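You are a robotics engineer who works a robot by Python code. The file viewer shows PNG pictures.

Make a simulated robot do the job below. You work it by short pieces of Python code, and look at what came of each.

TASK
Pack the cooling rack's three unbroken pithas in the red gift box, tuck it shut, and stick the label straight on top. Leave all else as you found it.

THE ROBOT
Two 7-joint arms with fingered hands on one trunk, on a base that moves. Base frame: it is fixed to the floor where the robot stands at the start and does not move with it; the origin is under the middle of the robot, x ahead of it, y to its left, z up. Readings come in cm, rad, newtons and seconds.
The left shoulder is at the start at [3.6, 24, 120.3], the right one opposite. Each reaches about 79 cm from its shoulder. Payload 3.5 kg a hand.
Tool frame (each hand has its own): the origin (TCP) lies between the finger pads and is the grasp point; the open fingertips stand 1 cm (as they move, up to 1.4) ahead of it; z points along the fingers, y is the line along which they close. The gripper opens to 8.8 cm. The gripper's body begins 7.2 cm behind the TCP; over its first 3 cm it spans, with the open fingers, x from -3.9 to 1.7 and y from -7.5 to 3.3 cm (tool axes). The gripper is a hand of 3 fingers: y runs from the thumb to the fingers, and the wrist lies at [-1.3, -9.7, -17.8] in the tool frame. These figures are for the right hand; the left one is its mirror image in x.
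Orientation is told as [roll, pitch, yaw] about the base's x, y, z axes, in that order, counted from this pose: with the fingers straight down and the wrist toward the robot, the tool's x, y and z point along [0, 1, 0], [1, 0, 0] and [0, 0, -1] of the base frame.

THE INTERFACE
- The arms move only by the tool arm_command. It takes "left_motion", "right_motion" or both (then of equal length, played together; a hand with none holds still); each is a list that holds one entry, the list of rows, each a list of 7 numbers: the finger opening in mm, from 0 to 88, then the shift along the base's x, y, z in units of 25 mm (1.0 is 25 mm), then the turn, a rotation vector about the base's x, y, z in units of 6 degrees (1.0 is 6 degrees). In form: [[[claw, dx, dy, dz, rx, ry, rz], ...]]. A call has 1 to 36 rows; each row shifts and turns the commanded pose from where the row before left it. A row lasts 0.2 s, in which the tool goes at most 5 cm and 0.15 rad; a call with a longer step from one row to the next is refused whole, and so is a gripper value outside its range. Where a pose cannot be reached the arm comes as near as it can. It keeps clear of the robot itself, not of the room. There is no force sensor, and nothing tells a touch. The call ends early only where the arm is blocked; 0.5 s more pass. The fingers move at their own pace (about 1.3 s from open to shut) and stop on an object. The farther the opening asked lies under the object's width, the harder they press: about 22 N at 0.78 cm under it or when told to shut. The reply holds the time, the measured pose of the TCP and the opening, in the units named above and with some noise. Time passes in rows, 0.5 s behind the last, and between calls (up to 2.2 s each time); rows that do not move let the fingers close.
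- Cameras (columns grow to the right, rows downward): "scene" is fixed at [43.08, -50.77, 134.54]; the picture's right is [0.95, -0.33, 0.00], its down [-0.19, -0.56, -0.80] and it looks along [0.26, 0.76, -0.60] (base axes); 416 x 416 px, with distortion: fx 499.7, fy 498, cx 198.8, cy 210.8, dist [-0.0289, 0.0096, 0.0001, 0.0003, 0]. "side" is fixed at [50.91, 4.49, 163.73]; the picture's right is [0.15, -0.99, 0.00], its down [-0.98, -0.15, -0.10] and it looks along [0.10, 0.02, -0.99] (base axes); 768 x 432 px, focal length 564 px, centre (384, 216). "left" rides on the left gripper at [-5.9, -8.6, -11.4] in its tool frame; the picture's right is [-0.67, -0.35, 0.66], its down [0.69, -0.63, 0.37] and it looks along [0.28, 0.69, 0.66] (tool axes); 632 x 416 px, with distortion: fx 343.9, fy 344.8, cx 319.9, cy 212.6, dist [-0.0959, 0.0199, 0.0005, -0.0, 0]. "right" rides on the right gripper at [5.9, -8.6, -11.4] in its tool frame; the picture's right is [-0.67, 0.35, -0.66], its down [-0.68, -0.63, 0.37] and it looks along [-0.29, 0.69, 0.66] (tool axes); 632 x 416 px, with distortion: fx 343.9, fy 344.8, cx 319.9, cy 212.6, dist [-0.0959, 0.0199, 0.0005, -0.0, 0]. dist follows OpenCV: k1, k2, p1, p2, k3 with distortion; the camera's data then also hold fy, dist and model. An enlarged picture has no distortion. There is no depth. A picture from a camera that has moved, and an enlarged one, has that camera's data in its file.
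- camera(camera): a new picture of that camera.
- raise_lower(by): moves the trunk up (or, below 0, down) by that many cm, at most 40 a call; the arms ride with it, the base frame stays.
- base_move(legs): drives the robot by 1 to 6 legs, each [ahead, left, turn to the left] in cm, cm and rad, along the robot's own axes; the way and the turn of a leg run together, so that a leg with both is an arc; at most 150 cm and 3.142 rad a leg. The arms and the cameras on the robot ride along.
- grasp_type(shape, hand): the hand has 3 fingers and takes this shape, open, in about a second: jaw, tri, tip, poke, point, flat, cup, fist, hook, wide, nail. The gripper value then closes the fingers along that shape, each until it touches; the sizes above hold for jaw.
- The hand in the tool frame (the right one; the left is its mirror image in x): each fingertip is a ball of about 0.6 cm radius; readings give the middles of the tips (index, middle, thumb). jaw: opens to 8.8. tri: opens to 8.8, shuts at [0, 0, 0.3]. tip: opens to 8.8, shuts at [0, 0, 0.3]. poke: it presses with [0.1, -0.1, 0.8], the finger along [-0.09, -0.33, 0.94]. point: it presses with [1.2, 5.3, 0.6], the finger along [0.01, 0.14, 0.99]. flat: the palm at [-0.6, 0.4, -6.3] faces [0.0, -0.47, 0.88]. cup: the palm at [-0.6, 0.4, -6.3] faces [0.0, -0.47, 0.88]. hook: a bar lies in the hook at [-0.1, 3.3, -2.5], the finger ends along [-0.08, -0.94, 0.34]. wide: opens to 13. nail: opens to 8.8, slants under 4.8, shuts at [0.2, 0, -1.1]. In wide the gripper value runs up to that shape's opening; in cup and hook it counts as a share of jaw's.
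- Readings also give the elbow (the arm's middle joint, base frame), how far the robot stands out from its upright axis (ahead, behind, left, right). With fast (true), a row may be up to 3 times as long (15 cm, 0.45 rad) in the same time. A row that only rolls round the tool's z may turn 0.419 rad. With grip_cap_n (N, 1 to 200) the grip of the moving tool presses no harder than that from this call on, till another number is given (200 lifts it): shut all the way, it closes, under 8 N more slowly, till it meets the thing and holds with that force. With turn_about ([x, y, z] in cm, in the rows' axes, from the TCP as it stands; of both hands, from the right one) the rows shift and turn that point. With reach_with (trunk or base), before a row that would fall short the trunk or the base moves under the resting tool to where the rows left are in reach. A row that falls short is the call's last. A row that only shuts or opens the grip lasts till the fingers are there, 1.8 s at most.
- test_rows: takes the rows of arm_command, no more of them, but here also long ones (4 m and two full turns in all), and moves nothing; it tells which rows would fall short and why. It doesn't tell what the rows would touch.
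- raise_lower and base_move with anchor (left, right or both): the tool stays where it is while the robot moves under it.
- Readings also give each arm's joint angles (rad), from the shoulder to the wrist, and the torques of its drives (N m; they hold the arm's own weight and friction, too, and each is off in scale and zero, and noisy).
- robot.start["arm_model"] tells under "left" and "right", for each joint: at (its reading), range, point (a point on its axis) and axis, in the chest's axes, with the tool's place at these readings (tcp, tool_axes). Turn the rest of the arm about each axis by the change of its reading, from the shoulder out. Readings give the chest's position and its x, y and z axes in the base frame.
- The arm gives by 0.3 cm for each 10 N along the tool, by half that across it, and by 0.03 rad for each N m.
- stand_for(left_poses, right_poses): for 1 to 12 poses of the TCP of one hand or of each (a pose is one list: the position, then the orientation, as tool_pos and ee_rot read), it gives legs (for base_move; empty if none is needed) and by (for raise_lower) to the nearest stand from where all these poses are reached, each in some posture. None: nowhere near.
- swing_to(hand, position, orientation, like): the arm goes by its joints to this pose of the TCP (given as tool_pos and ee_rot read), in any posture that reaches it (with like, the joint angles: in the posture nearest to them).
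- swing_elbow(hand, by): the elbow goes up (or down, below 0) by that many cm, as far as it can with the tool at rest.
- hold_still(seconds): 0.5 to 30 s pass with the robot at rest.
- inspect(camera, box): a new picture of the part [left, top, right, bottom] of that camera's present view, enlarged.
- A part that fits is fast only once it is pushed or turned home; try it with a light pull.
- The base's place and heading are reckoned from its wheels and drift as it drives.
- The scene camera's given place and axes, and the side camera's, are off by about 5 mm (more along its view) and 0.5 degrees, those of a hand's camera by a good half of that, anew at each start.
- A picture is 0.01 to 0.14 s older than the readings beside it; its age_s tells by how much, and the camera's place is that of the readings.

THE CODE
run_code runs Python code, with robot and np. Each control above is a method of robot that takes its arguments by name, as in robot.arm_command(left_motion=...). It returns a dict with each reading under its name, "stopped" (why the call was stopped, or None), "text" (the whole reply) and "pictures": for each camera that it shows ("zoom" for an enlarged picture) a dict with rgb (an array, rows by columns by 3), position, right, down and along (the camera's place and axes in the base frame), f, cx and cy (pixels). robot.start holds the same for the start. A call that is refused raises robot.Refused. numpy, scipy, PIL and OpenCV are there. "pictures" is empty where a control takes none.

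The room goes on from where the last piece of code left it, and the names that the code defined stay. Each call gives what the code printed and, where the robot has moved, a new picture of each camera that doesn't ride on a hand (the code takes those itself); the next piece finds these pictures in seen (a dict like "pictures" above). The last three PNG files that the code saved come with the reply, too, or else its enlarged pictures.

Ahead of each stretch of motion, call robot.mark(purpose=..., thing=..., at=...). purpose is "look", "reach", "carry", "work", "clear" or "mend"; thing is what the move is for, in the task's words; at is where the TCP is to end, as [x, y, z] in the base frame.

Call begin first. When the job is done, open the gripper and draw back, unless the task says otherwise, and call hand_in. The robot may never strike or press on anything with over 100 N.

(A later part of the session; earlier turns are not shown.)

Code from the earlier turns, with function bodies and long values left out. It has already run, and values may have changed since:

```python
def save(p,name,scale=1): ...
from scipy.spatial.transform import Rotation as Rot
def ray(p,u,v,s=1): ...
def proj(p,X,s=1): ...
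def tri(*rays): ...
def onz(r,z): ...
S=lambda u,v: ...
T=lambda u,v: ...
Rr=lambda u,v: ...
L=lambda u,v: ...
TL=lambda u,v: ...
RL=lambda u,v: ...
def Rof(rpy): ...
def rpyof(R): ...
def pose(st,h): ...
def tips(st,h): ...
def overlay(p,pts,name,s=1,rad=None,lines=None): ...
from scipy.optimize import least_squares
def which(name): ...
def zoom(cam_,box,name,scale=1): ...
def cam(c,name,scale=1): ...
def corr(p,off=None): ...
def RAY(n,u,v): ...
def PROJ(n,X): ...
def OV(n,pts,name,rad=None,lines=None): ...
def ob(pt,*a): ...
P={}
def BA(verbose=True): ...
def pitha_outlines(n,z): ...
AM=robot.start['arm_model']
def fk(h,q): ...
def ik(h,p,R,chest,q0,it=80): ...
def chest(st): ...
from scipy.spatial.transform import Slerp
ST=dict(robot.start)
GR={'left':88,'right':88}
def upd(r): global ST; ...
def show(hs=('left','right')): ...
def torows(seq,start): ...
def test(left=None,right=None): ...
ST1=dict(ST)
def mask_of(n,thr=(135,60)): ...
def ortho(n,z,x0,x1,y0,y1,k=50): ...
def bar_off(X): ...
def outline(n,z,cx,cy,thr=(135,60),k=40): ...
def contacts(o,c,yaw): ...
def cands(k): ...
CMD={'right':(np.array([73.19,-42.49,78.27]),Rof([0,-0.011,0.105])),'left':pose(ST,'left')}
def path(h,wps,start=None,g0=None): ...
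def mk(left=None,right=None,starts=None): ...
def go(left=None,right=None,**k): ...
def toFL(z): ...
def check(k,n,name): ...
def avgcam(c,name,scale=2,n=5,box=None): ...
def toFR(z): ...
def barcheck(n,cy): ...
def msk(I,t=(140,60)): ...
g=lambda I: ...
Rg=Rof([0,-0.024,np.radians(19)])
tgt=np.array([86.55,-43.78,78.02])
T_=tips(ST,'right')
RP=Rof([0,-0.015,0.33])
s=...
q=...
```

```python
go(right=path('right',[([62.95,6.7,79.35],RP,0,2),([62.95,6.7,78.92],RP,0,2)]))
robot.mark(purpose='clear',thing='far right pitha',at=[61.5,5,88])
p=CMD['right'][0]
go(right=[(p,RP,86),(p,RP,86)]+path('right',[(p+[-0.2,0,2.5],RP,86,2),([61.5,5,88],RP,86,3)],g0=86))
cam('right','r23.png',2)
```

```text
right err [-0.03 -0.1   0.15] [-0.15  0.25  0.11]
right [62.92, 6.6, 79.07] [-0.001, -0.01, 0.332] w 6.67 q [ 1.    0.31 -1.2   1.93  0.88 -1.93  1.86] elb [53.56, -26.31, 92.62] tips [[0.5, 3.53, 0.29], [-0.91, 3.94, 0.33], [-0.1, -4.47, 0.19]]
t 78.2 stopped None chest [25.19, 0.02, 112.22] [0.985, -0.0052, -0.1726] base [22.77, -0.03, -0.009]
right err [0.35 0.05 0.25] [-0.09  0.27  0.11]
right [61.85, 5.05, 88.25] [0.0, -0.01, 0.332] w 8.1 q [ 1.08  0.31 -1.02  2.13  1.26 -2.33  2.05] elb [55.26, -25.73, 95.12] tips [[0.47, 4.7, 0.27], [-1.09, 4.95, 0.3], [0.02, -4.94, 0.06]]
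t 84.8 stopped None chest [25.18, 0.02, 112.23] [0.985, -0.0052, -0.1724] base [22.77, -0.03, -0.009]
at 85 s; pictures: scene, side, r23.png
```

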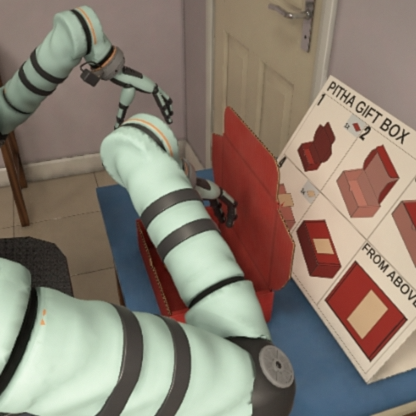

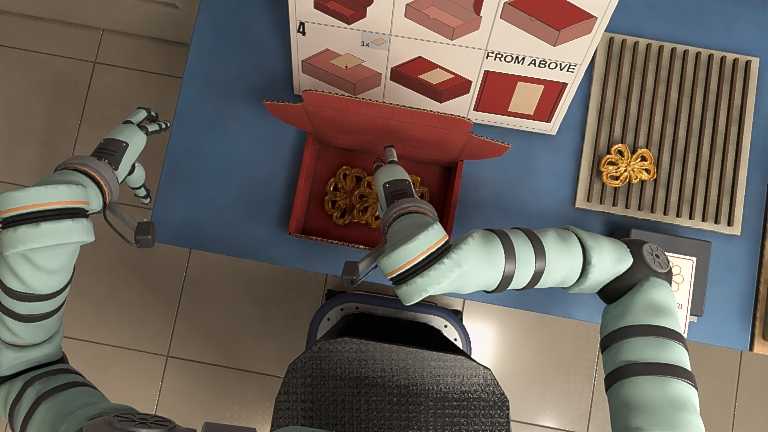

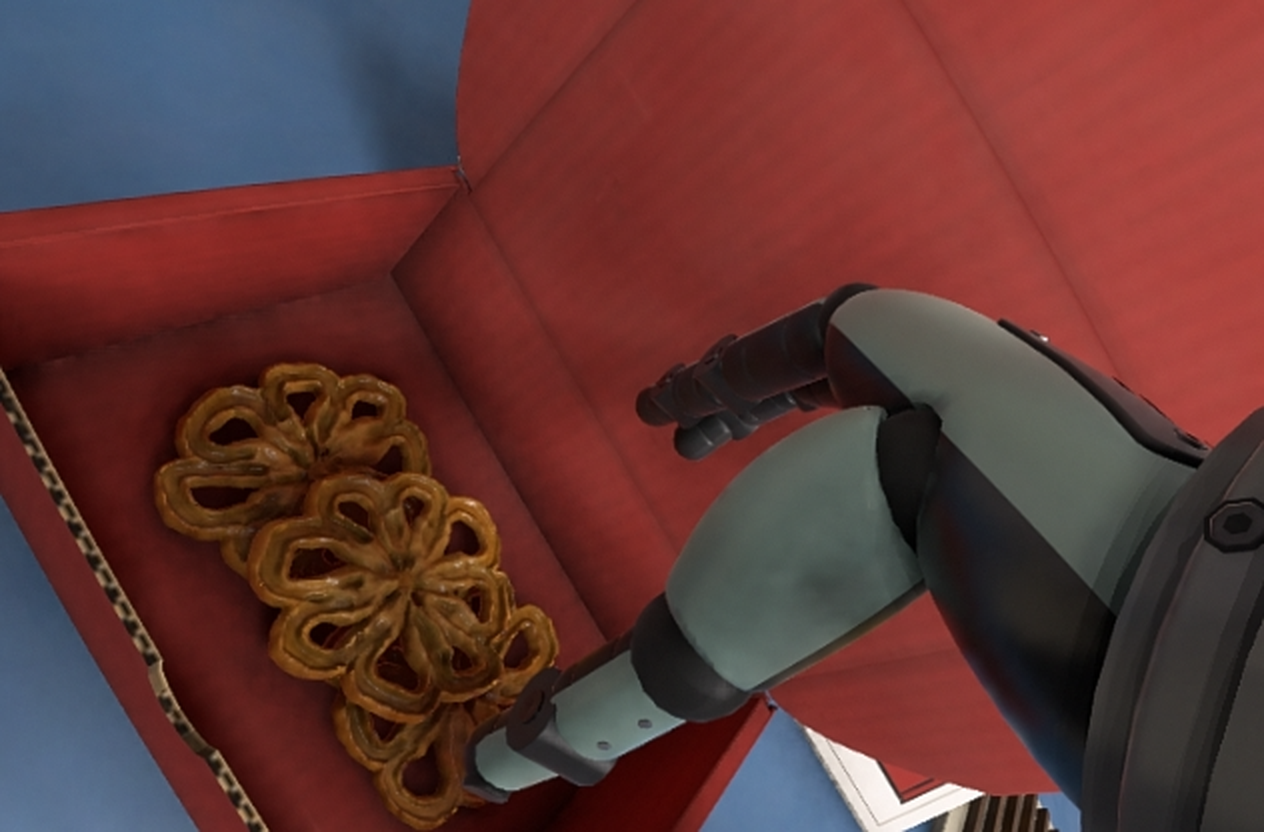

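```python
pl,Rl=pose(ST1,'left')
def totool(X): 
    y=Rl.T@(X-pl); y[0]*=-1; return y
for nm,a,b in [('iMCP',(538,355),(695,245)),('iPIP side',(607,517),(815,238)),('iDIP side',(641,594),(859,226)),('mPIP side',(658,458),(736,124)),('mDIP side',(670,558),(788,150)),('thIP side',(231,622),(722,708)),('thMCP',(260,490),(665,640)),('thCMC',(305,318),(595,520)),('screw',(409,229),(551,346)),('screw2',(270,186),(476,504))]:
    X,e=tri(RAY('s_lh1.png',*a),RAY('t_lh1.png',*b)); print(nm,totool(X),e)
# box frame
ev=(P['FLT']-P['FRT']+P['BLT']-P['BRT']); ev[2]=0; ev/=np.linalg.norm(ev); eu=np.array([ev[1],-ev[0],0]); ew=np.array([0,0,1.])
BR=np.array([eu,ev,ew]).T; BO=(P['BLT']+P['BRT'])/2; print(BO,np.degrees(np.arctan2(eu[1],eu[0])))
tb=lambda X:(np.array(X)-BO)@BR
for k in('FLT','FRT','BLT','BRT','lidL','lidR','wingL','wingR','flapL','inBL'): print(k,tb(P[k]))
def onplane(r,p0,n):
    o,d=r; return o+d*((p0-o)@n)/(d@n)
print('right wing outline')
for uv in [(470,162),(510,166),(545,158),(580,143),(642,97)]: print(tb(onplane(RAY('r0.png',*uv),BO-0.1*eu,eu)))
for uv in [(570,612),(585,617),(600,612),(618,593),(632,570),(637,535),(641,472),(596,372),(592,350),(594,300),(596,250),(590,222),(578,200)]: print('s',tb(onplane(RAY('s_box.png',*uv),BO-0.1*eu,eu)))
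print('front wall in/out',[tb(onz(RAY('r8.png',*uv),82.62)) for uv in[(70,340),(55,346),(385,815),(358,815),(100,353),(75,313)]])
print('hinge crease',[tb(onplane(RAY('r23.png',*uv),BO-0.25*eu,eu)) for uv in[(470,192),(600,420),(640,0),(905,5),(1110,365)]])
```

```text
iMCP [ 1.06  2.48 -6.79] [0.05, 0.05]
iPIP side [ 1.39  3.68 -3.08] [0.01, 0.01]
iDIP side [ 1.27  4.4  -1.11] [0.02, 0.02]
mPIP side [-0.13  5.31 -3.58] [0.03, 0.03]
mDIP side [-0.23  5.53 -1.14] [0.04, 0.04]
thIP side [ 0.82 -4.52 -1.65] [0.03, 0.03]
thMCP [ 0.92 -3.71 -4.58] [0.03, 0.03]
thCMC [ 1.06 -2.39 -8.24] [0.03, 0.03]
screw [ 0.47  0.03 -9.62] [0.02, 0.02]
screw2 [  0.45  -2.75 -10.86] [0.03, 0.03]
[69.56  6.56 82.65] -1.6067430279929047
FLT [-15.24  11.55  -0.01]
FRT [-15.32 -11.64   0.05]
BLT [-0.04 11.58 -0.01]
BRT [  0.04 -11.58   0.01]
lidL [ 0.05 10.45 14.71]
lidR [  0.06 -10.33  14.74]
wingL [ 0.04 15.85 12.31]
wingR [  0.08 -15.73  12.23]
flapL [ 0.19  9.06 20.05]
inBL [-0.27 10.69 -6.06]
right wing outline
[ -0.1  -11.93   0.53]
[ -0.1  -13.88   2.71]
[ -0.1  -14.93   5.07]
[ -0.1  -15.57   7.56]
[ -0.1  -15.7   12.22]
s [ -0.1  -11.09   0.12]
s [ -0.1  -12.59   1.2 ]
s [ -0.1  -13.9    2.76]
s [ -0.1  -15.23   5.16]
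s [ -0.1  -16.12   7.31]
s [ -0.1  -16.13   9.29]
s [ -0.1  -15.77  12.39]
s [ -0.1  -11.09  14.16]
s [ -0.1  -10.54  14.92]
s [ -0.1  -10.25  17.26]
s [-0.1  -9.98 19.51]
s [-0.1  -9.22 20.4 ]
s [-0.1  -7.96 20.75]
front wall in/out [array([-14.95,  11.12,  -0.03]), array([-15.12,  11.1 ,  -0.03]), array([-14.95,   4.49,  -0.03]), array([-15.19,   4.72,  -0.03]), array([-14.74,  10.87,  -0.03]), array([-14.75,  11.42,  -0.03])]
hinge crease [array([-0.25, 10.16,  0.35]), array([-0.25,  0.88,  0.19]), array([-0.25, 10.07,  9.41]), array([-0.25,  5.28, 14.72]), array([-0.25, -4.04, 14.68])]
at 85 s; pictures: none, as the robot has not moved
```

```python
rad=np.radians
fb=lambda x: BO+BR@np.array(x,float)
def rotv(a): return Rot.from_rotvec(a).as_matrix()
HINGE=np.array([-0.12,0,0.0]); VW=10.35; LL=14.7
def Rlid(al): return rotv([0,rad(al-90),0])          # al = lid angle over the rim, 90 = upright
def wingpt(sg,th,r,s,off=0,al=90):
    d=np.array([-np.sin(rad(th)),sg*np.cos(rad(th)),0]); n=np.array([np.cos(rad(th)),sg*np.sin(rad(th)),0])
    return HINGE+Rlid(al)@(np.array([0,sg*VW,s])+r*d+off*n)
def wingR(sg,psi,lean):
    d=np.array([-np.sin(rad(psi)),sg*np.cos(rad(psi)),0]); n=np.array([np.cos(rad(psi)),sg*np.sin(rad(psi)),0])
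    z=-d*np.cos(rad(lean))-np.array([0,0,1.])*np.sin(rad(lean)); return BR@np.array([np.cross(n,z),n,z]).T
def wingpose(h,th,psi,w,lean=25,r=4.1,s=8.8,al=90):
    sg=1 if h=='left' else -1; R=wingR(sg,psi,lean)
    ft=np.array([0.2*sg,0.6+max(w,0.3)/2,0.3])   # middle of the two finger tips in the tool frame
    return fb(wingpt(sg,th,r,s,0.75,al))-R@ft,R
WSEQ=[(0,0,.3),(15,15,.3),(30,30,.3),(45,45,.3),(62,62,.3),(75,60,1.6),(90,56,2.4),(110,52,2.4),(130,48,2.4)]
def chest_at(dx,dy,z):
    pit=max(0,(128.2-z)*0.01075); x=22.42+(pit-0.083)*31.2
    return np.array([x+dx,dy,z]),rotv([0,0,-0.005])@rotv([0,pit,0])
def margin(h,q):
    rg=np.array(AM[h]['range']); return np.minimum(q-rg[:,0],rg[:,1]-q).min()
def track(h,poses,ch,q0,sub=6,start=None):
    q=np.array(q0,float); res=[]; prev=start or CMD[h]
    for p,R in poses:
        sl=Slerp([0,1],Rot.from_matrix([prev[1],R]))
        for t in np.linspace(0,1,sub+1)[1:]:
            q,e,pts=ik(h,prev[0]+(p-prev[0])*t,sl(t).as_matrix(),ch,q,it=25)
        res.append((q.copy(),e,pts)); prev=(p,R)
    return res
for dx,dy,z in [(0,0,112.3),(0,0,120.5),(-8,6.5,112.3),(-8,6.5,120.5),(-14,6.5,120.5),(-8,0,120.5)]:
    ch=chest_at(dx,dy,z); print('stand',dx,dy,z)
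    for h in('right','left'):
        res=track(h,[wingpose(h,*a) for a in WSEQ],ch,ST[h+'_joint angles'])
        print('  ',h,'err',np.array([a[1] for a in res]),'marg',np.array([margin(h,a[0]) for a in res]))
        print('      elbow',res[0][2][3],res[4][2][3],res[-1][2][3],'q',res[4][0])
```

```text
stand 0 0 112.3
   right err [0.01 0.   0.   0.   0.   0.   0.   0.   0.  ] marg [0.33 0.17 0.09 0.1  0.2  0.21 0.21 0.21 0.22]
      elbow [ 38.83 -43.61  90.58] [ 24.88 -16.32  82.79] [ 25.86 -17.84  82.31] q [-0.04 -0.2  -0.74  2.29 -0.67 -1.42  2.28]
   left err [0.   0.   0.   1.34 2.22 3.05 3.83 3.76 2.95] marg [0.52 0.3  0.12 0.03 0.03 0.03 0.03 0.03 0.03]
      elbow [36.61 32.19 83.51] [22.1  12.65 84.58] [20.95 12.49 84.96] q [-0.2  -0.37 -0.16  2.48 -0.03 -1.09  1.47]
stand 0 0 120.5
   right err [0.   0.   0.   0.   0.   0.   0.01 0.01 0.01] marg [0.61 0.46 0.38 0.34 0.03 0.05 0.08 0.11 0.14]
      elbow [ 39.33 -45.06 102.45] [ 18.64 -11.72  93.68] [ 19.28 -14.53  92.39] q [-0.31 -0.37 -0.55  2.02 -0.92 -0.85  2.19]
   left err [0.   0.   0.   0.02 0.02 0.   0.   0.   0.  ] marg [0.55 0.37 0.14 0.03 0.03 0.04 0.1  0.16 0.21]
      elbow [34.19 29.06 91.45] [19.09 12.77 93.11] [17.87 17.54 91.94] q [-0.31 -0.37 -0.07  2.23 -0.06 -0.72  1.36]
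stand -8 6.5 112.3
   right err [0.01 0.   0.   0.   0.   0.   0.   0.   0.  ] marg [0.67 0.46 0.31 0.25 0.27 0.27 0.26 0.26 0.28]
      elbow [ 33.78 -37.09  92.08] [ 23.62 -12.35  82.04] [ 24.08 -14.22  81.8 ] q [ 0.18 -0.13 -0.37  2.22 -0.35 -1.37  2.14]
   left err [0.   0.   0.   0.   0.01 0.   0.   0.   0.  ] marg [0.63 0.49 0.29 0.05 0.03 0.03 0.06 0.09 0.12]
      elbow [35.03 36.3  85.19] [21.81 18.84 83.81] [21.67 21.09 82.98] q [ 0.11 -0.37 -0.2   2.23 -0.31 -1.13  1.73]
stand -8 6.5 120.5
   right err [0.02 0.   0.   0.   0.   0.   0.01 0.01 0.01] marg [0.93 0.75 0.6  0.41 0.04 0.05 0.09 0.13 0.18]
      elbow [ 33.88 -37.64 103.31] [18.06 -6.6  92.12] [ 18.19 -10.09  90.99] q [-0.02 -0.36 -0.2   1.93 -0.58 -0.82  1.92]
   left err [0.01 0.   0.   0.02 0.02 0.   0.01 0.01 0.01] marg [0.54 0.4  0.19 0.03 0.03 0.04 0.08 0.13 0.18]
      elbow [32.55 34.08 93.53] [18.61 19.21 92.22] [18.52 23.11 90.96] q [-0.01 -0.37 -0.12  1.94 -0.43 -0.77  1.73]
stand -14 6.5 120.5
   right err [0.   0.01 0.   0.   0.   0.   0.01 0.01 0.01] marg [0.84 1.   0.75 0.42 0.08 0.08 0.11 0.15 0.19]
      elbow [ 31.65 -32.78 101.96] [18.1  -7.5  92.34] [ 18.17 -10.47  91.45] q [ 0.21 -0.32 -0.08  1.74 -0.57 -0.83  1.98]
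   left err [0.01 0.   0.   0.02 0.02 0.01 0.01 0.01 0.01] marg [0.59 0.47 0.28 0.03 0.03 0.03 0.07 0.12 0.16]
      elbow [32.16 34.28 97.08] [18.5  19.21 92.81] [18.29 22.69 91.6 ] q [ 0.22 -0.37  0.03  1.74 -0.43 -0.74  1.73]
stand -8 0 120.5
   right err [0.01 0.   0.   0.   0.02 0.   0.01 0.01 0.01] marg [0.93 0.74 0.57 0.25 0.03 0.03 0.06 0.09 0.12]
      elbow [ 37.15 -42.22 104.25] [ 19.01 -12.25  92.48] [ 19.51 -14.64  91.59] q [ 0.02 -0.37 -0.36  1.81 -0.8  -0.92  2.21]
   left err [0.   0.   0.   0.02 0.02 0.   0.01 0.   0.  ] marg [0.6  0.46 0.26 0.03 0.03 0.03 0.08 0.13 0.18]
      elbow [33.45 29.58 94.35] [19.21 13.26 92.01] [18.16 17.28 90.8 ] q [ 0.01 -0.37  0.09  2.01 -0.09 -0.76  1.4 ]
at 85 s; pictures: none, as the robot has not moved
```

```python
def emu(ch):
    c=chest(ST); Rm=c[1]@ch[1].T
    return lambda p,R:(c[0]+Rm@(np.array(p)-ch[0]),Rm@R)
def testposes(left=None,right=None,ch=None):
    f=emu(ch) if ch else (lambda p,R:(p,R))
    cv=lambda L:[(*f(a[0],a[1]),40) for a in L] if L else None
    t=robot.test_rows(**mk(cv(left),cv(right)))['text']
    return '\n'.join(l for l in t.split('\n') if 'fingertips' not in l)
for lean in(25,45):
  for dx,dy,z in [(0,0,112.3),(0,6.5,112.3),(-8,6.5,112.3),(-14,6.5,112.3),(0,6.5,120.5),(-8,6.5,120.5),(-14,6.5,120.5)]:
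    print(lean,dx,dy,z,testposes([wingpose('left',*a,lean=lean) for a in WSEQ],[wingpose('right',*a,lean=lean) for a in WSEQ],chest_at(dx,dy,z))[:420])
```

```text
25 0 0 112.3 left hand would fall short: row 5, 6, 7, 8, 9 (row 5: joint 4 at its end (1 is at the shoulder); short by 1.3 cm and 0.279 rad; the last pose is in reach with the trunk moved by 5.0 cm; with reach_with the robot looks for a place from which the rows are in reach)
25 0 6.5 112.3 every row is in reach
25 -8 6.5 112.3 every row is in reach
25 -14 6.5 112.3 every row is in reach
25 0 6.5 120.5 left hand would fall short: row 5 (row 5: the arm would meet the robot's body; short by 0.4 cm and 0.087 rad; another posture of the arm reaches the last pose; with reach_with the robot looks for a place from which the rows are in reach)
25 -8 6.5 120.5 every row is in reach
25 -14 6.5 120.5 every row is in reach
45 0 0 112.3 left hand would fall short: row 4, 5, 6, 7, 8, 9 (row 4: joint 4 at its end (1 is at the shoulder); short by 0.6 cm and 0.122 rad; the last pose is in reach with the trunk moved by 5.0 cm; with reach_with the robot looks for a place from which the rows are in reach)
45 0 6.5 112.3 right hand would fall short: row 4, 5, 6, 7, 8, 9 (row 4: the arm would meet the robot's body; short by 0.6 cm and 0.122 rad; another posture of the arm reaches the last pose; with reach_with the robot looks for a place from which the rows are in reach)
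45 -8 6.5 112.3 every row is in reach
45 -14 6.5 112.3 every row is in reach
45 0 6.5 120.5 every row is in reach
45 -8 6.5 120.5 every row is in reach
45 -14 6.5 120.5 every row is in reach
at 85 s; pictures: scene, side
```

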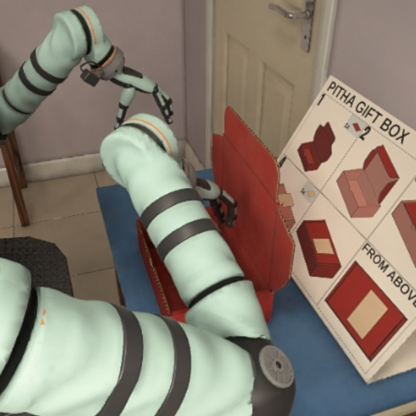

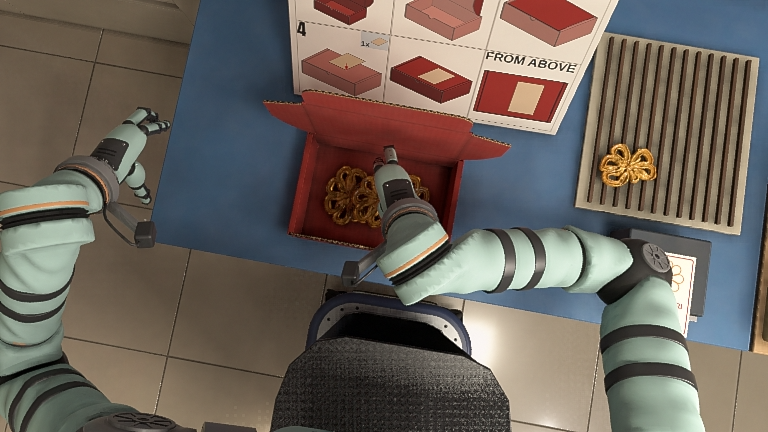

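```python
def flappt(ph,r,v,off=0,al=90):
    d=np.array([-np.sin(rad(ph)),0,np.cos(rad(ph))]); n=np.array([np.cos(rad(ph)),0,np.sin(rad(ph))])
    return HINGE+Rlid(al)@(np.array([0,v,LL])+r*d+off*n)
def flapR(psi,lean,sg=-1):
    d=np.array([-np.sin(rad(psi)),0,np.cos(rad(psi))]); n=np.array([np.cos(rad(psi)),0,np.sin(rad(psi))])
    z=-d*np.cos(rad(lean))-sg*np.array([0,1.,0])*np.sin(rad(lean)); return BR@np.array([np.cross(n,z),n,z]).T
def flappose(h,ph,psi,w,lean=0,r=4.3,v=-3,al=90):
    sg=1 if h=='left' else -1; R=flapR(psi,lean,sg); ft=np.array([0.2*sg,0.6+max(w,0.3)/2,0.3])
    return fb(flappt(ph,r,v,0.75,al))-R@ft,R
FSEQ=[(0,0,.3),(30,30,.3),(50,50,.3),(70,70,.3),(90,70,2),(110,70,2.4),(135,75,2.4)]
def labR(up,yaw,tilt):
    z=np.array([np.cos(rad(tilt)),0,-np.sin(rad(tilt))]); y=up*np.array([np.sin(rad(tilt)),0,np.cos(rad(tilt))])
    R=np.array([np.cross(y,z),y,z]).T
    return R@rotv([0,up*rad(yaw),0])
for dx,dy,z in [(-14,6.5,112.3),(-14,6.5,120.5),(-18,5,112.3),(-10,6.5,120.5)]:
    ch=chest_at(dx,dy,z); print('== stand',dx,dy,z)
    print(' wings',testposes([wingpose('left',*a,lean=30) for a in WSEQ],[wingpose('right',*a,lean=30) for a in WSEQ],ch)[:200])
    for lean in(0,30,50):
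        print(' flap',lean,testposes(None,[flappose('right',*a,lean=lean) for a in FSEQ],ch)[:200])
    for up in(1,-1):
        for yaw in (0,30):
            L=[([50,-20,90],labR(up,yaw,45) if up==1 else rotv([rad(90),0,0])@labR(1,0,0)),([45,-35.6,83.5],labR(up,yaw,0)),([49.9,-35.6,83.5],labR(up,yaw,0)),([49.9,-35.6,88],labR(up,yaw,5)),([57.7,4.5,90],labR(up,yaw,15)),([57.7,4.5,85.5],labR(up,yaw,15))]
            try: print(' label',up,yaw,testposes(None,L,ch)[:260])
            except Exception as e: print(' label',up,yaw,e)
```

```text
== stand -14 6.5 112.3
 wings every row is in reach
 flap 0 every row is in reach
 flap 30 every row is in reach
 flap 50 every row is in reach
 label 1 0 right hand would fall short: row 1, 2, 3, 4, 5 (row 1: joint 4 at its end (1 is at the shoulder); short by 18.7 cm and 0.489 rad; another posture of the arm reaches the last pose; with reach_with the robot looks for a place from which the rows are in reach)
 label 1 30 right hand would fall short: row 1, 2, 3, 4, 5 (row 1: joint 4 at its end (1 is at the shoulder); short by 19.7 cm and 0.576 rad; another posture of the arm reaches the last pose; with reach_with the robot looks for a place from which the rows are in reach)
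 label -1 0 right hand would fall short: row 4, 5, 6 (row 4: the arm would meet the robot's body; short by 2.3 cm and 0.052 rad; another posture of the arm reaches the last pose; with reach_with the robot looks for a place from which the rows are in reach)
 label -1 30 right hand would fall short: row 5, 6 (row 5: joint 7 at its end (1 is at the shoulder); short by 34.9 cm and 0.157 rad; another posture of the arm reaches the last pose; with reach_with the robot looks for a place from which the rows are in reach)
== stand -14 6.5 120.5
 wings every row is in reach
 flap 0 every row is in reach
 flap 30 every row is in reach
 flap 50 every row is in reach
 label 1 0 right hand would fall short: row 2, 3, 4, 5 (row 2: joint 7 at its end (1 is at the shoulder); short by 6.7 cm and 0.314 rad; another posture of the arm reaches the last pose; with reach_with the robot looks for a place from which the rows are in reach)
 label 1 30 every row is in reach
 label -1 0 right hand would fall short: row 1, 2, 5, 6 (row 1: the arm would meet the robot's body; short by 3.6 cm and 0.262 rad; another posture of the arm reaches the last pose; with reach_with the robot looks for a place from which the rows are in reach)
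 label -1 30 right hand would fall short: row 1, 2, 5, 6 (row 1: the arm would meet the robot's body; short by 3.6 cm and 0.262 rad; another posture of the arm reaches the last pose; with reach_with the robot looks for a place from which the rows are in reach)
== stand -18 5 112.3
 wings every row is in reach
 flap 0 every row is in reach
 flap 30 every row is in reach
 flap 50 every row is in reach
 label 1 0 right hand would fall short: row 5 (row 5: the arm would meet the robot's body; short by 14.8 cm and 0.052 rad; another posture of the arm reaches the last pose; with reach_with the robot looks for a place from which the rows are in reach)
 label 1 30 every row is in reach
 label -1 0 right hand would fall short: row 4, 5, 6 (row 4: the arm would meet the robot's body; short by 2.4 cm and 0.052 rad; another posture of the arm reaches the last pose; with reach_with the robot looks for a place from which the rows are in reach)
 label -1 30 right hand would fall short: row 5 (row 5: joint 7 at its end (1 is at the shoulder); short by 37.0 cm and 0.157 rad; another posture of the arm reaches the last pose; with reach_with the robot looks for a place from which the rows are in reach)
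== stand -10 6.5 120.5
 wings every row is in reach
 flap 0 every row is in reach
 flap 30 every row is in reach
 flap 50 every row is in reach
 label 1 0 right hand would fall short: row 2, 3, 4, 5 (row 2: joint 7 at its end (1 is at the shoulder); short by 7.4 cm and 0.332 rad; another posture of the arm reaches the last pose; with reach_with the robot looks for a place from which the rows are in reach)
 label 1 30 right hand would fall short: row 6 (row 6: the arm would meet the robot's body; short by 0.5 cm and 0.0 rad; another posture of the arm reaches the last pose; with reach_with the robot looks for a place from which the rows are in reach)
 label -1 0 right hand would fall short: row 1, 2, 5, 6 (row 1: joint 7 at its end (1 is at the shoulder); short by 4.4 cm and 0.314 rad; another posture of the arm reaches the last pose; with reach_with the robot looks for a place from which the rows are in reach)
 label -1 30 right hand would fall short: row 1, 2 (row 1: joint 7 at its end (1 is at the shoulder); short by 4.4 cm and 0.314 rad; another posture of the arm reaches the last pose; with reach_with the robot looks for a place from which the rows are in reach)
at 85 s; pictures: scene, side
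```

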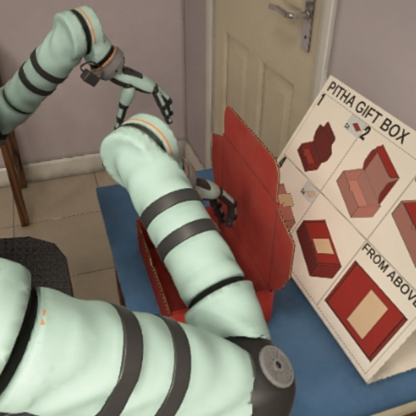

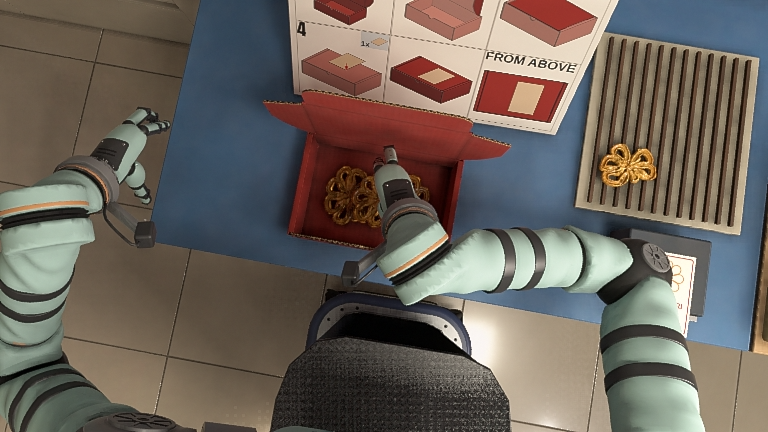

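```python
print('skirting',onz(RAY('s0',150,168),0),onz(RAY('s0',40,182),0),'wood',onz(RAY('s0',24,196),0), ST['stands out'])
assert onz(RAY('s0',40,182),0)[1]>75 and onz(RAY('s0',24,196),0)[1]>68
LEAN=30
gl,gr=wingpose('left',0,0,.3,lean=LEAN),wingpose('right',0,0,.3,lean=LEAN)
robot.mark(purpose='reach',thing='side wings of the box lid',at=[float(x) for x in gr[0]])
upd(robot.grasp_type(shape='jaw',hand='right')); GR['right']=88
r=upd(robot.base_move(legs=[[-18,6,0]])); show()
CMD={h:pose(ST,h) for h in('left','right')}
def prepath(h,g):
    p,R=g; pre=p-4.0*R[:,2]; p0,R0_=CMD[h]; sl=Slerp([0,1],Rot.from_matrix([R0_,R]))
    mid=np.array([57,pre[1]+(-0.5 if h=='right' else 3),94.])
    return path(h,[(mid,sl(0.62).as_matrix(),50,9),(pre,R,36,6)])
sl,sr=prepath('left',gl),prepath('right',gr); test(sl,sr); print(gl[0],gr[0])
```

```text
skirting [ 90.9  171.03   0.  ] [ 35.09 176.31   0.  ] wood [ 26.72 165.87   0.  ] [45.5, 24.7, 54.3, 32.4]
left [42.93, 42.05, 92.29] [-0.002, 0.001, 0.0] w 8.78 q [ 0.11  0.81  0.42  2.44  1.63 -2.17  1.17] elb [13.27, 52.66, 91.43] tips [[-0.51, 4.94, 0.28], [0.87, 4.98, 0.27], [0.01, -5.04, 0.12]]
right [43.84, 11.41, 88.13] [0.0, -0.011, 0.335] w 8.71 q [ 1.08  0.31 -1.02  2.13  1.26 -2.33  2.06] elb [37.65, -19.43, 95.06] tips [[0.47, 4.57, 0.33], [-0.96, 5.01, 0.27], [-0.02, -5.15, 0.05]]
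t 87.9 stopped None chest [7.46, 6.06, 112.32] [0.985, -0.0003, -0.1725] base [4.69, 6.11, 0.001]
left_motion 15 max step 3.01 max turn 0.072
right_motion 15 max step 4.38 max turn 0.076
every row is in reach
left fingertips at the last pose, as now bent (base frame): [[74.8, 24.0, 94.1], [74.9, 24.6, 92.8], [64.9, 24.6, 93.7]]
right fingertips at the last pose, as now bent (base frame): [[73.5, -11.1, 94.1], [73.9, -11.9, 92.8], [63.8, -11.3, 93.7]]
[69.85 21.17 91.77] [69.03 -8.04 91.77]
at 88 s; pictures: scene, side
```

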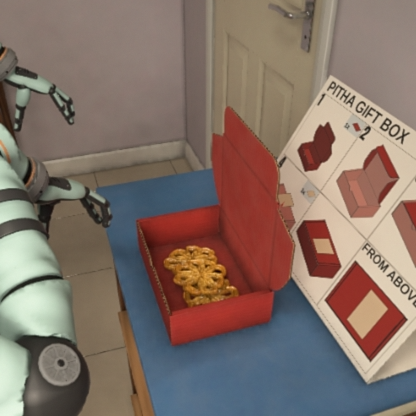

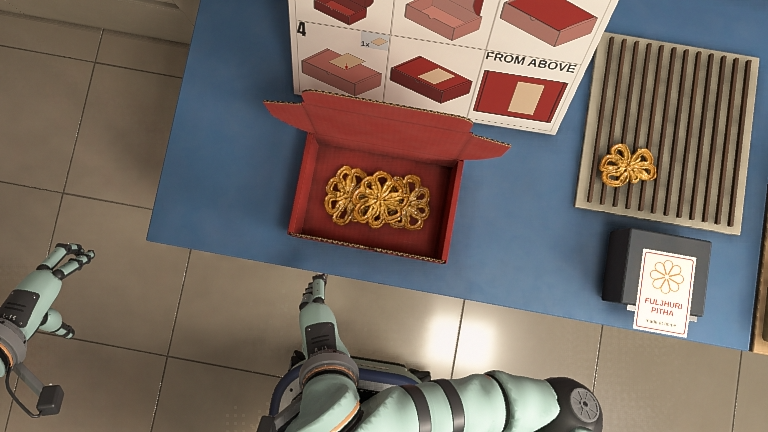

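```python
zoom('side',[20,230,120,350],'t_l2.png',1.2); zoom('scene',[20,70,130,240],'s_2.png',2.4); cam('right','r24.png',1.6)
OV('t_l2.png',tips(ST,'left'),'t_l2.png',0.6); OV('s_2.png',np.vstack([tips(ST,'left'),tips(ST,'right')]),'s_2.png',0.6)
KP=['FLT','FRT','BLT','BRT','FLB','FRB','wingR','wingL','lidL','lidR']
OV('r24.png',[P[k] for k in KP],'r24.png')
print(PROJ('t_l2.png',tips(ST,'left')),PROJ('s_2.png',np.vstack([tips(ST,'left'),tips(ST,'right')])))
print(dict(zip(KP,PROJ('r24.png',[P[k] for k in KP]).round())))
```

```text
[[385.39 101.76]
 [339.41  93.29]
 [294.01 440.11]] [[ 482.78  306.66]
 [ 478.68  289.38]
 [ 170.04  340.48]
 [ 647.45  883.37]
 [ 688.26  900.51]
 [ 311.64 1032.69]]
{'FLT': array([468., 229.]), 'FRT': array([699., 630.]), 'BLT': array([601., 189.]), 'BRT': array([761., 471.]), 'FLB': array([399., 284.]), 'FRB': array([603., 633.]), 'wingR': array([980., 481.]), 'wingL': array([726.,  12.]), 'lidL': array([815.,  65.]), 'lidR': array([990., 391.])}
at 88 s; pictures: t_l2.png, s_2.png, r24.png
```

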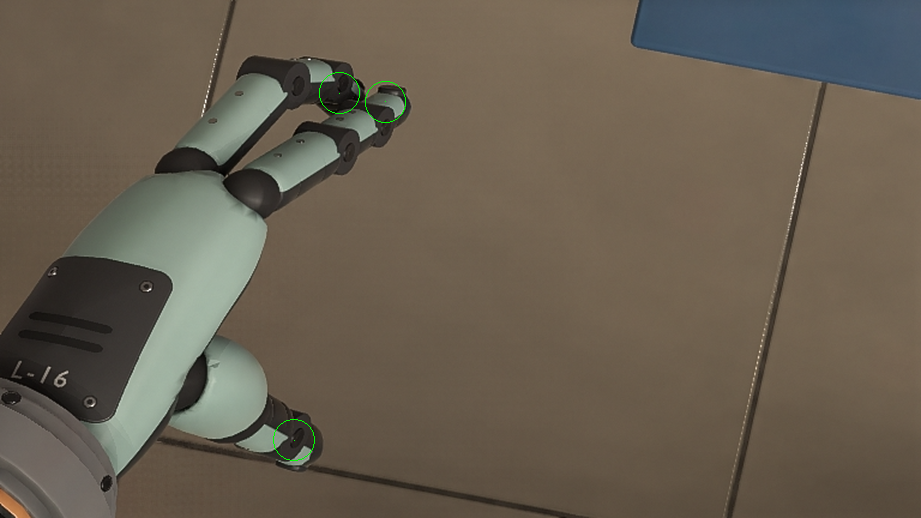

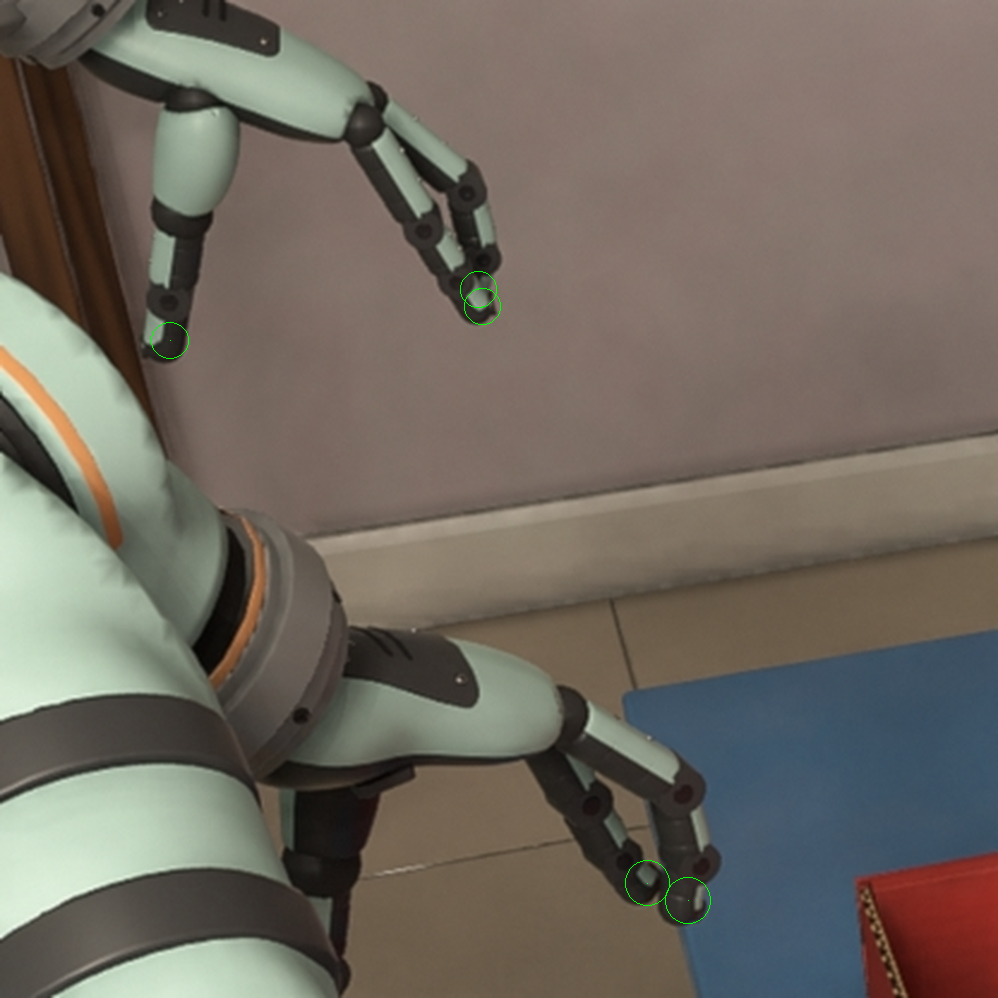

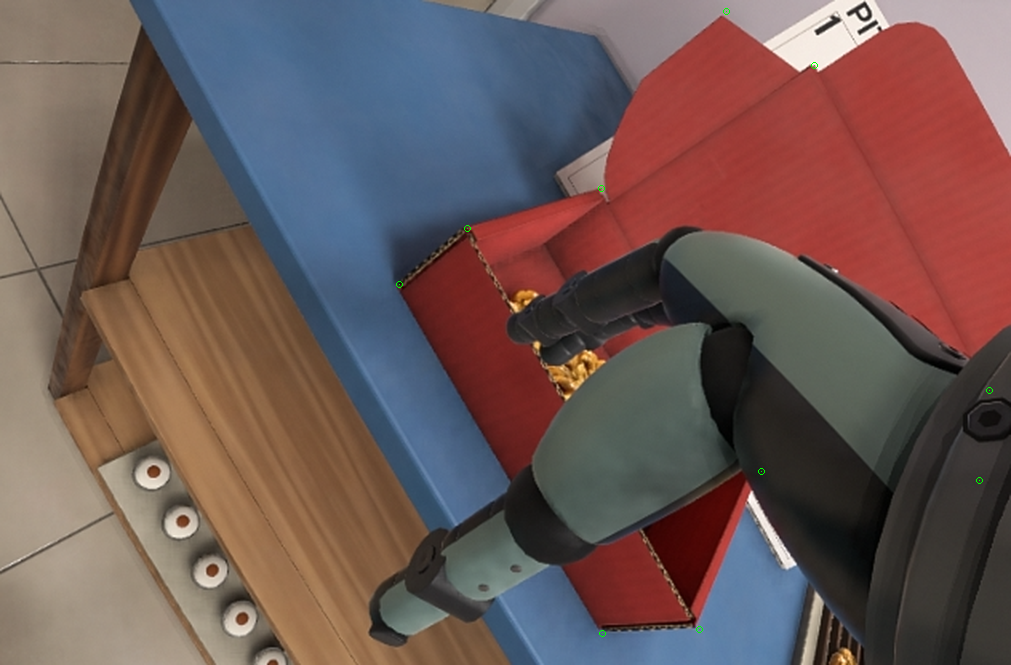

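```python
go(sl,sr)
cam('right','r25.png',1.5); cam('left','l25.png',1.5)
print(tb(tips(ST,'right')),tb(tips(ST,'left')))
```

```text
left err [-0.1  -0.19  0.08] [-0.16 -0.05  0.12]
right err [ 0.17 -0.1  -0.14] [-0.23  0.29  0.06]
left [69.85, 24.44, 93.85] [-1.05, -0.001, -0.026] w 3.63 q [ 0.84  0.33  0.29  1.32  1.54 -1.56  0.8 ] elb [33.71, 36.93, 91.62] tips [[-0.47, 2.4, 0.28], [0.88, 2.39, 0.25], [-0.02, -2.41, 0.14]]
right [69.1, -11.6, 93.63] [1.043, 0.005, -0.027] w 3.53 q [ 0.78  0.67 -0.17  1.43  1.67 -1.09  0.88] elb [31.7, -32.86, 94.2] tips [[0.5, 2.37, 0.28], [-0.88, 2.38, 0.31], [-0.01, -2.35, 0.24]]
t 91.3 stopped None chest [7.5, 6.04, 112.35] [0.9849, -0.0001, -0.1733] base [4.7, 6.11, 0.001]
[[  2.42 -17.67  11.26]
 [  2.43 -18.34  10.05]
 [ -2.3  -17.97  10.86]] [[ 2.19 17.41 11.47]
 [ 2.18 18.1  10.32]
 [-2.62 17.74 11.15]]
at 91 s; pictures: scene, side, r25.png, l25.png
```

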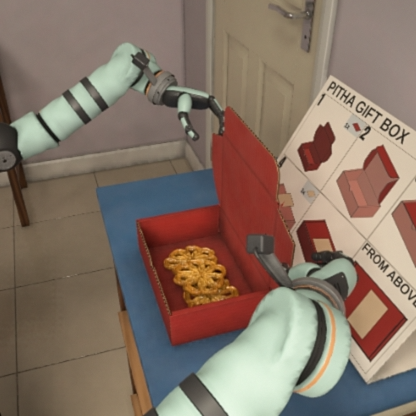

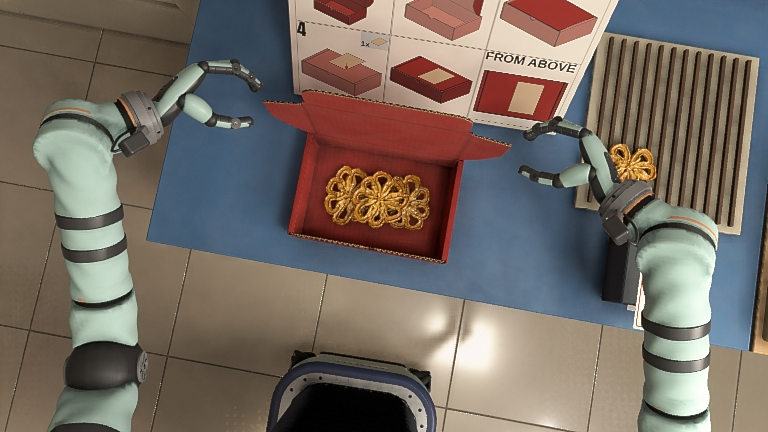

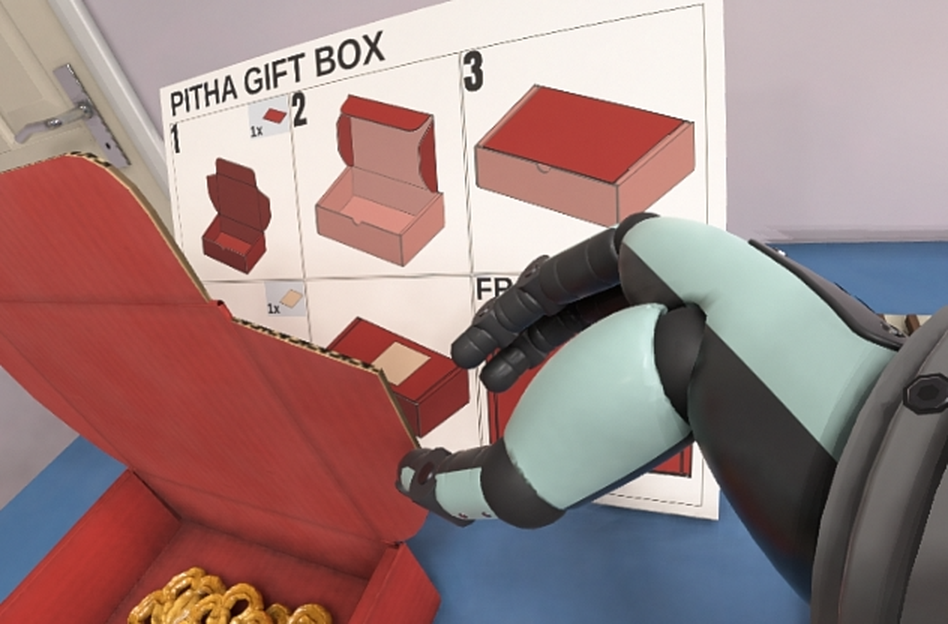

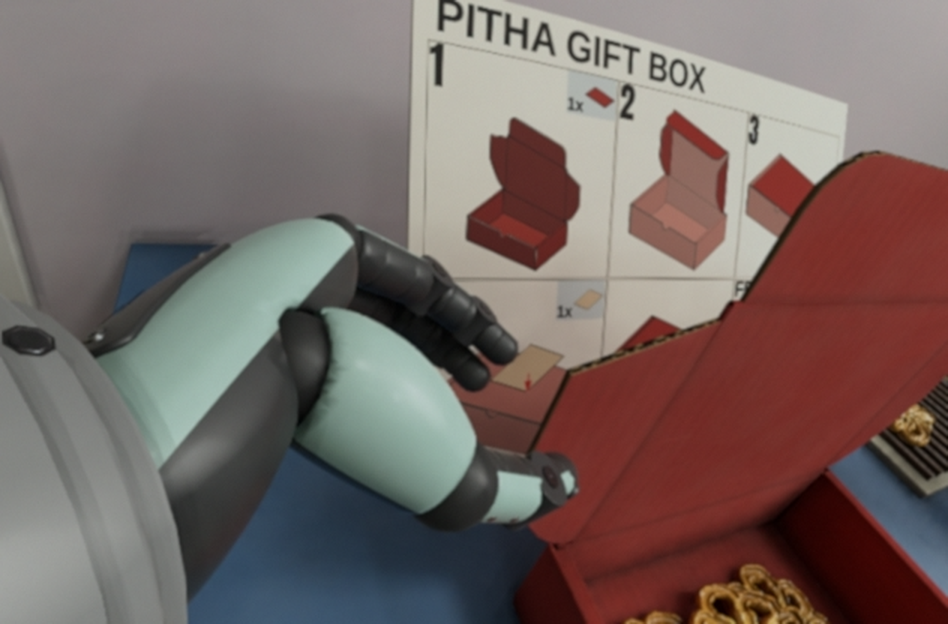

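```python
sl=path('left',[(gl[0],gl[1],14,4)])+[(gl[0],gl[1],0)]*2
sr=path('right',[(gr[0],gr[1],14,4)])+[(gr[0],gr[1],0)]*2
go(sl,sr,grip_cap_n=6); print(tb(tips(ST,'right')),tb(tips(ST,'left')))
robot.mark(purpose='work',thing='side wings of the box lid',at=[float(x) for x in wingpose('right',130,48,2.4,lean=LEAN)[0]])
ths=[3,8,15,23,31,39,45]
sl=[(*wingpose('left',t,t,.3,lean=LEAN),0) for t in ths]; sr=[(*wingpose('right',t,t,.3,lean=LEAN),0) for t in ths]
if max(ST['left_width'],ST['right_width'])<0.6:
    go(sl,sr)
    zoom('side',[230,60,550,280],'t_w1.png',1.6); cam('right','r26.png',1.5)
```

```text
left err [0.06 0.05 0.09] [ 0.01 -0.   -0.23]
right err [-0.09 -0.06 -0.01] [-0.23  0.35  0.  ]
left [69.91, 21.22, 91.86] [-1.047, 0.0, -0.032] w 0.0 q [ 0.83  0.26  0.27  1.33  1.46 -1.51  0.77] elb [33.41, 34.76, 90.54] tips [[-0.59, 0.43, 0.29], [0.89, 0.33, 0.27], [-0.09, -0.78, 0.2]]
right [68.94, -8.1, 91.76] [1.043, 0.006, -0.028] w 0.01 q [ 0.77  0.6  -0.22  1.45  1.57 -1.03  0.9 ] elb [31.74, -31.21, 92.82] tips [[0.48, 0.42, 0.24], [-0.99, 0.58, 0.27], [-0.03, -0.65, 0.26]]
t 94.6 stopped None chest [7.54, 6.04, 112.3] [0.9847, -0.0001, -0.174] base [4.71, 6.11, 0.001]
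[[  0.21 -14.23   9.4 ]
 [  0.37 -14.94   8.12]
 [ -0.86 -14.46   8.96]] [[ 0.37 14.11  9.58]
 [ 0.27 14.87  8.31]
 [-0.84 14.45  9.19]]
left err [-0.11  0.18  0.12] [0.29 0.12 0.21]
right err [-0.29 -0.33  0.11] [-0.3  -0.19 -0.38]
left [66.69, 20.19, 91.89] [-1.042, -0.002, 0.761] w 0.0 q [ 0.53  0.1  -0.06  1.92  0.34 -1.29  1.75] elb [25.1, 31.1, 84.27] tips [[-0.57, 0.56, 0.42], [0.88, 0.73, 0.38], [-0.01, -0.65, 0.15]]
right [65.76, -7.04, 91.88] [1.046, -0.006, -0.82] w 0.18 q [ 0.53  0.2  -0.21  1.95  0.25 -1.34  2.02] elb [25.21, -21.7, 85.14] tips [[0.5, 0.54, 0.41], [-1.0, 0.72, 0.35], [-0.06, -0.49, 0.09]]
t 96.5 stopped None chest [7.37, 5.95, 112.15] [0.985, -0.0001, -0.1724] base [4.71, 6.11, 0.001]
at 97 s; pictures: scene, side, t_w1.png, r26.png
```

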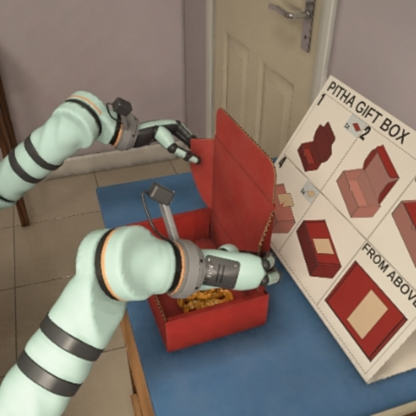

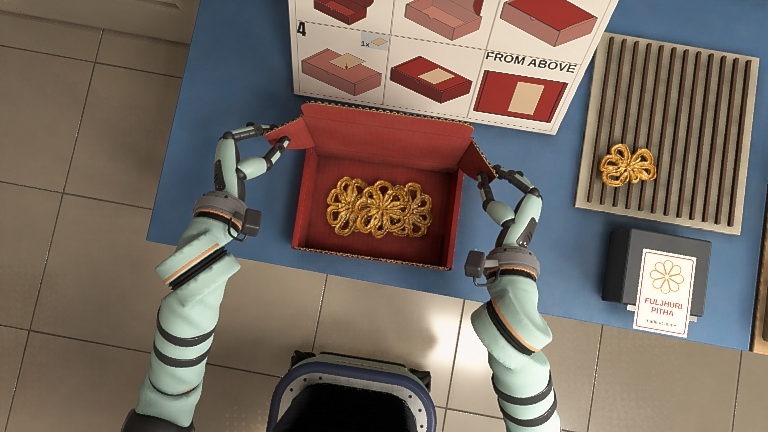

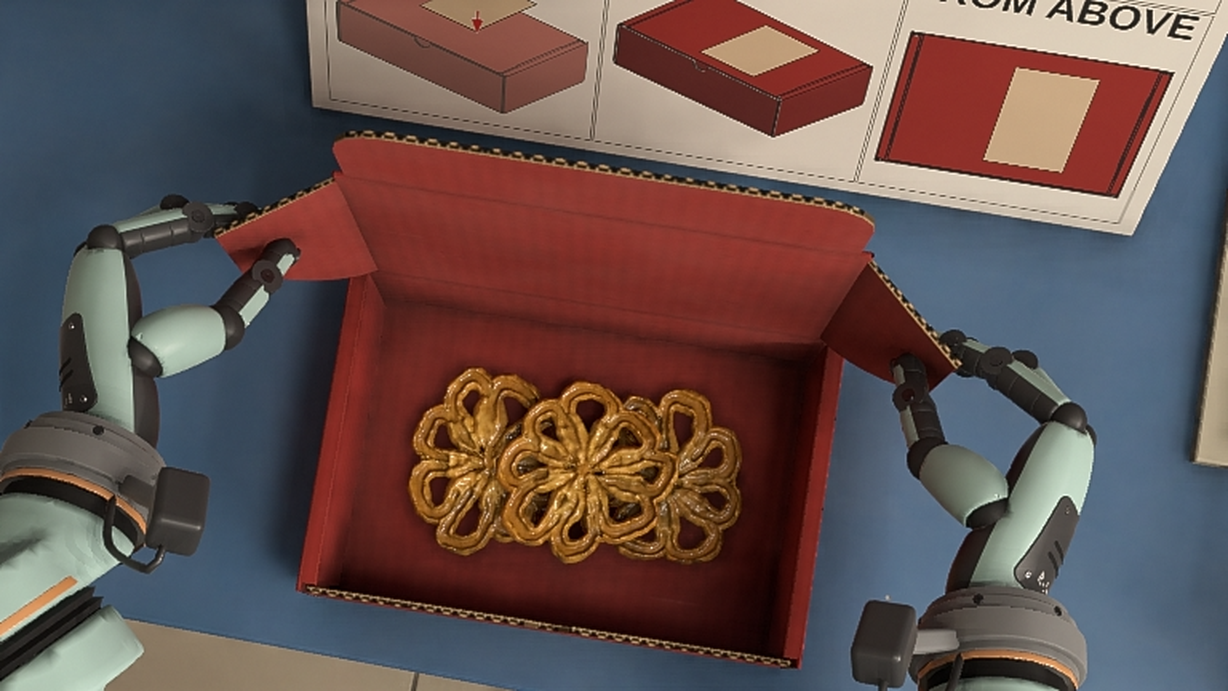

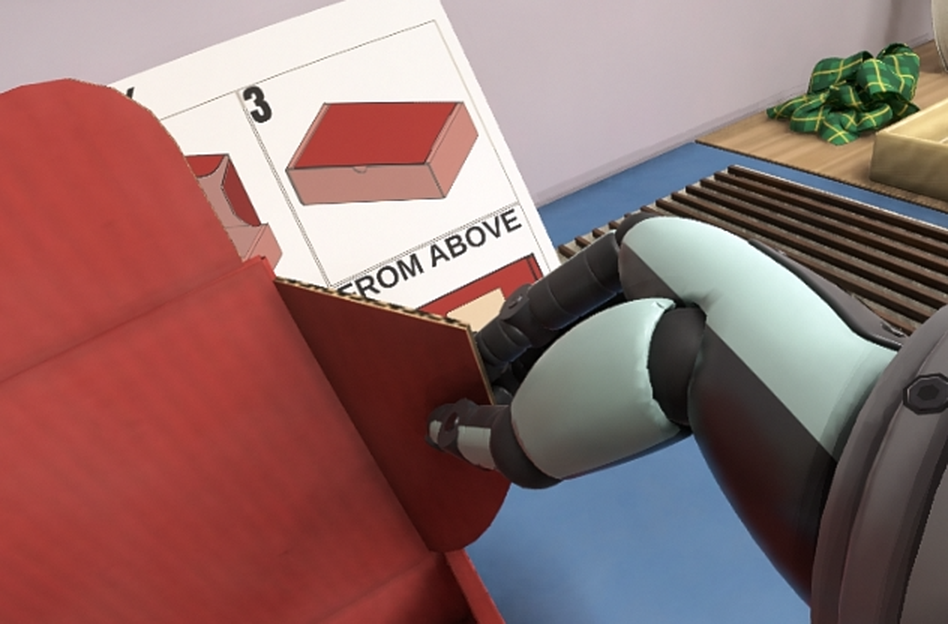

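```python
zoom('scene',[130,90,310,370],'s_w1.png',2.4); cam('left','l26.png',1.5)
BS=dict(x=BO[0],y=BO[1],z=BO[2],yaw=np.degrees(np.arctan2(eu[1],eu[0])),pit=0.,rol=0.,al=90.,wl=0.,wr=0.,fl=0.)
WO=[(0,0.1),(1.3,0.5),(3.4,2.7),(4.5,5),(5.25,7.5),(5.4,12.25),(0.15,14.3)]
FO=[(-10.3,0),(-10.2,3.8),(-9.7,5.0),(-8.6,5.6),(8.6,5.6),(9.7,5.0),(10.2,3.8),(10.3,0)]
def bframe(b): return np.array([b['x'],b['y'],b['z']]),Rot.from_euler('xyz',[b['rol'],b['pit'],b['yaw']],degrees=True).as_matrix()
def bpts(b):
    o,R=bframe(b); al=b['al']
    L=dict(FLT=[-15.28,11.59,0],FRT=[-15.28,-11.59,0],BLT=[0,11.58,0],BRT=[0,-11.58,0],FLB=[-15.28,11.59,-6.32],FRB=[-15.28,-11.59,-6.32],BRB=[0,-11.58,-6.32],BLB=[0,11.58,-6.32],
      lidL=flappt(0,0,10.4,0,al),lidR=flappt(0,0,-10.4,0,al),wingL=wingpt(1,b['wl'],5.4,12.25,0,al),wingR=wingpt(-1,b['wr'],5.4,12.25,0,al),
      flapL=flappt(b['fl'],5.55,9.0,0,al),flapR=flappt(b['fl'],5.55,-9.0,0,al))
    return {k:o+R@np.array(v,float) for k,v in L.items()}
def wire(b):
    o,R=bframe(b); q=bpts(b); al=b['al']; f=lambda L:[o+R@x for x in L]
    ls=[[q[k] for k in('FLT','FRT','BRT','BLT','FLT','FLB','FRB','FRT')],[q[k] for k in('FRB','BRB','BRT')],
        f([wingpt(1,0,0,0,0,al),wingpt(1,0,0,LL,0,al),wingpt(-1,0,0,LL,0,al),wingpt(-1,0,0,0,0,al)]),
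        f([wingpt(1,b['wl'],r,s,0,al) for r,s in WO]),f([wingpt(-1,b['wr'],r,s,0,al) for r,s in WO]),f([flappt(b['fl'],r,v,0,al) for v,r in FO])]
    return [np.vstack([np.linspace(l[i],l[i+1],6) for i in range(len(l)-1)]) for l in ls]
def bfit(obs,free,b0=None):
    b=dict(b0 or BS); rays=[(k,RAY(n,u,v)) for k,n,u,v in obs]
    def res(x):
        b.update(zip(free,x)); q=bpts(b); return np.concatenate([np.cross(q[k]-o,d) for k,(o,d) in rays]+[0.003*(x-x0)])
    x0=np.array([b[k] for k in free]); s=least_squares(res,x0,loss='soft_l1',f_scale=0.15); r=res(s.x)
    print({k:round(float(v),2) for k,v in b.items()}); print([(o[0],o[1],round(float(np.linalg.norm(r[3*i:3*i+3])),2)) for i,o in enumerate(obs)])
    return b
```

```text
at 97 s; pictures: s_w1.png, l26.png
```

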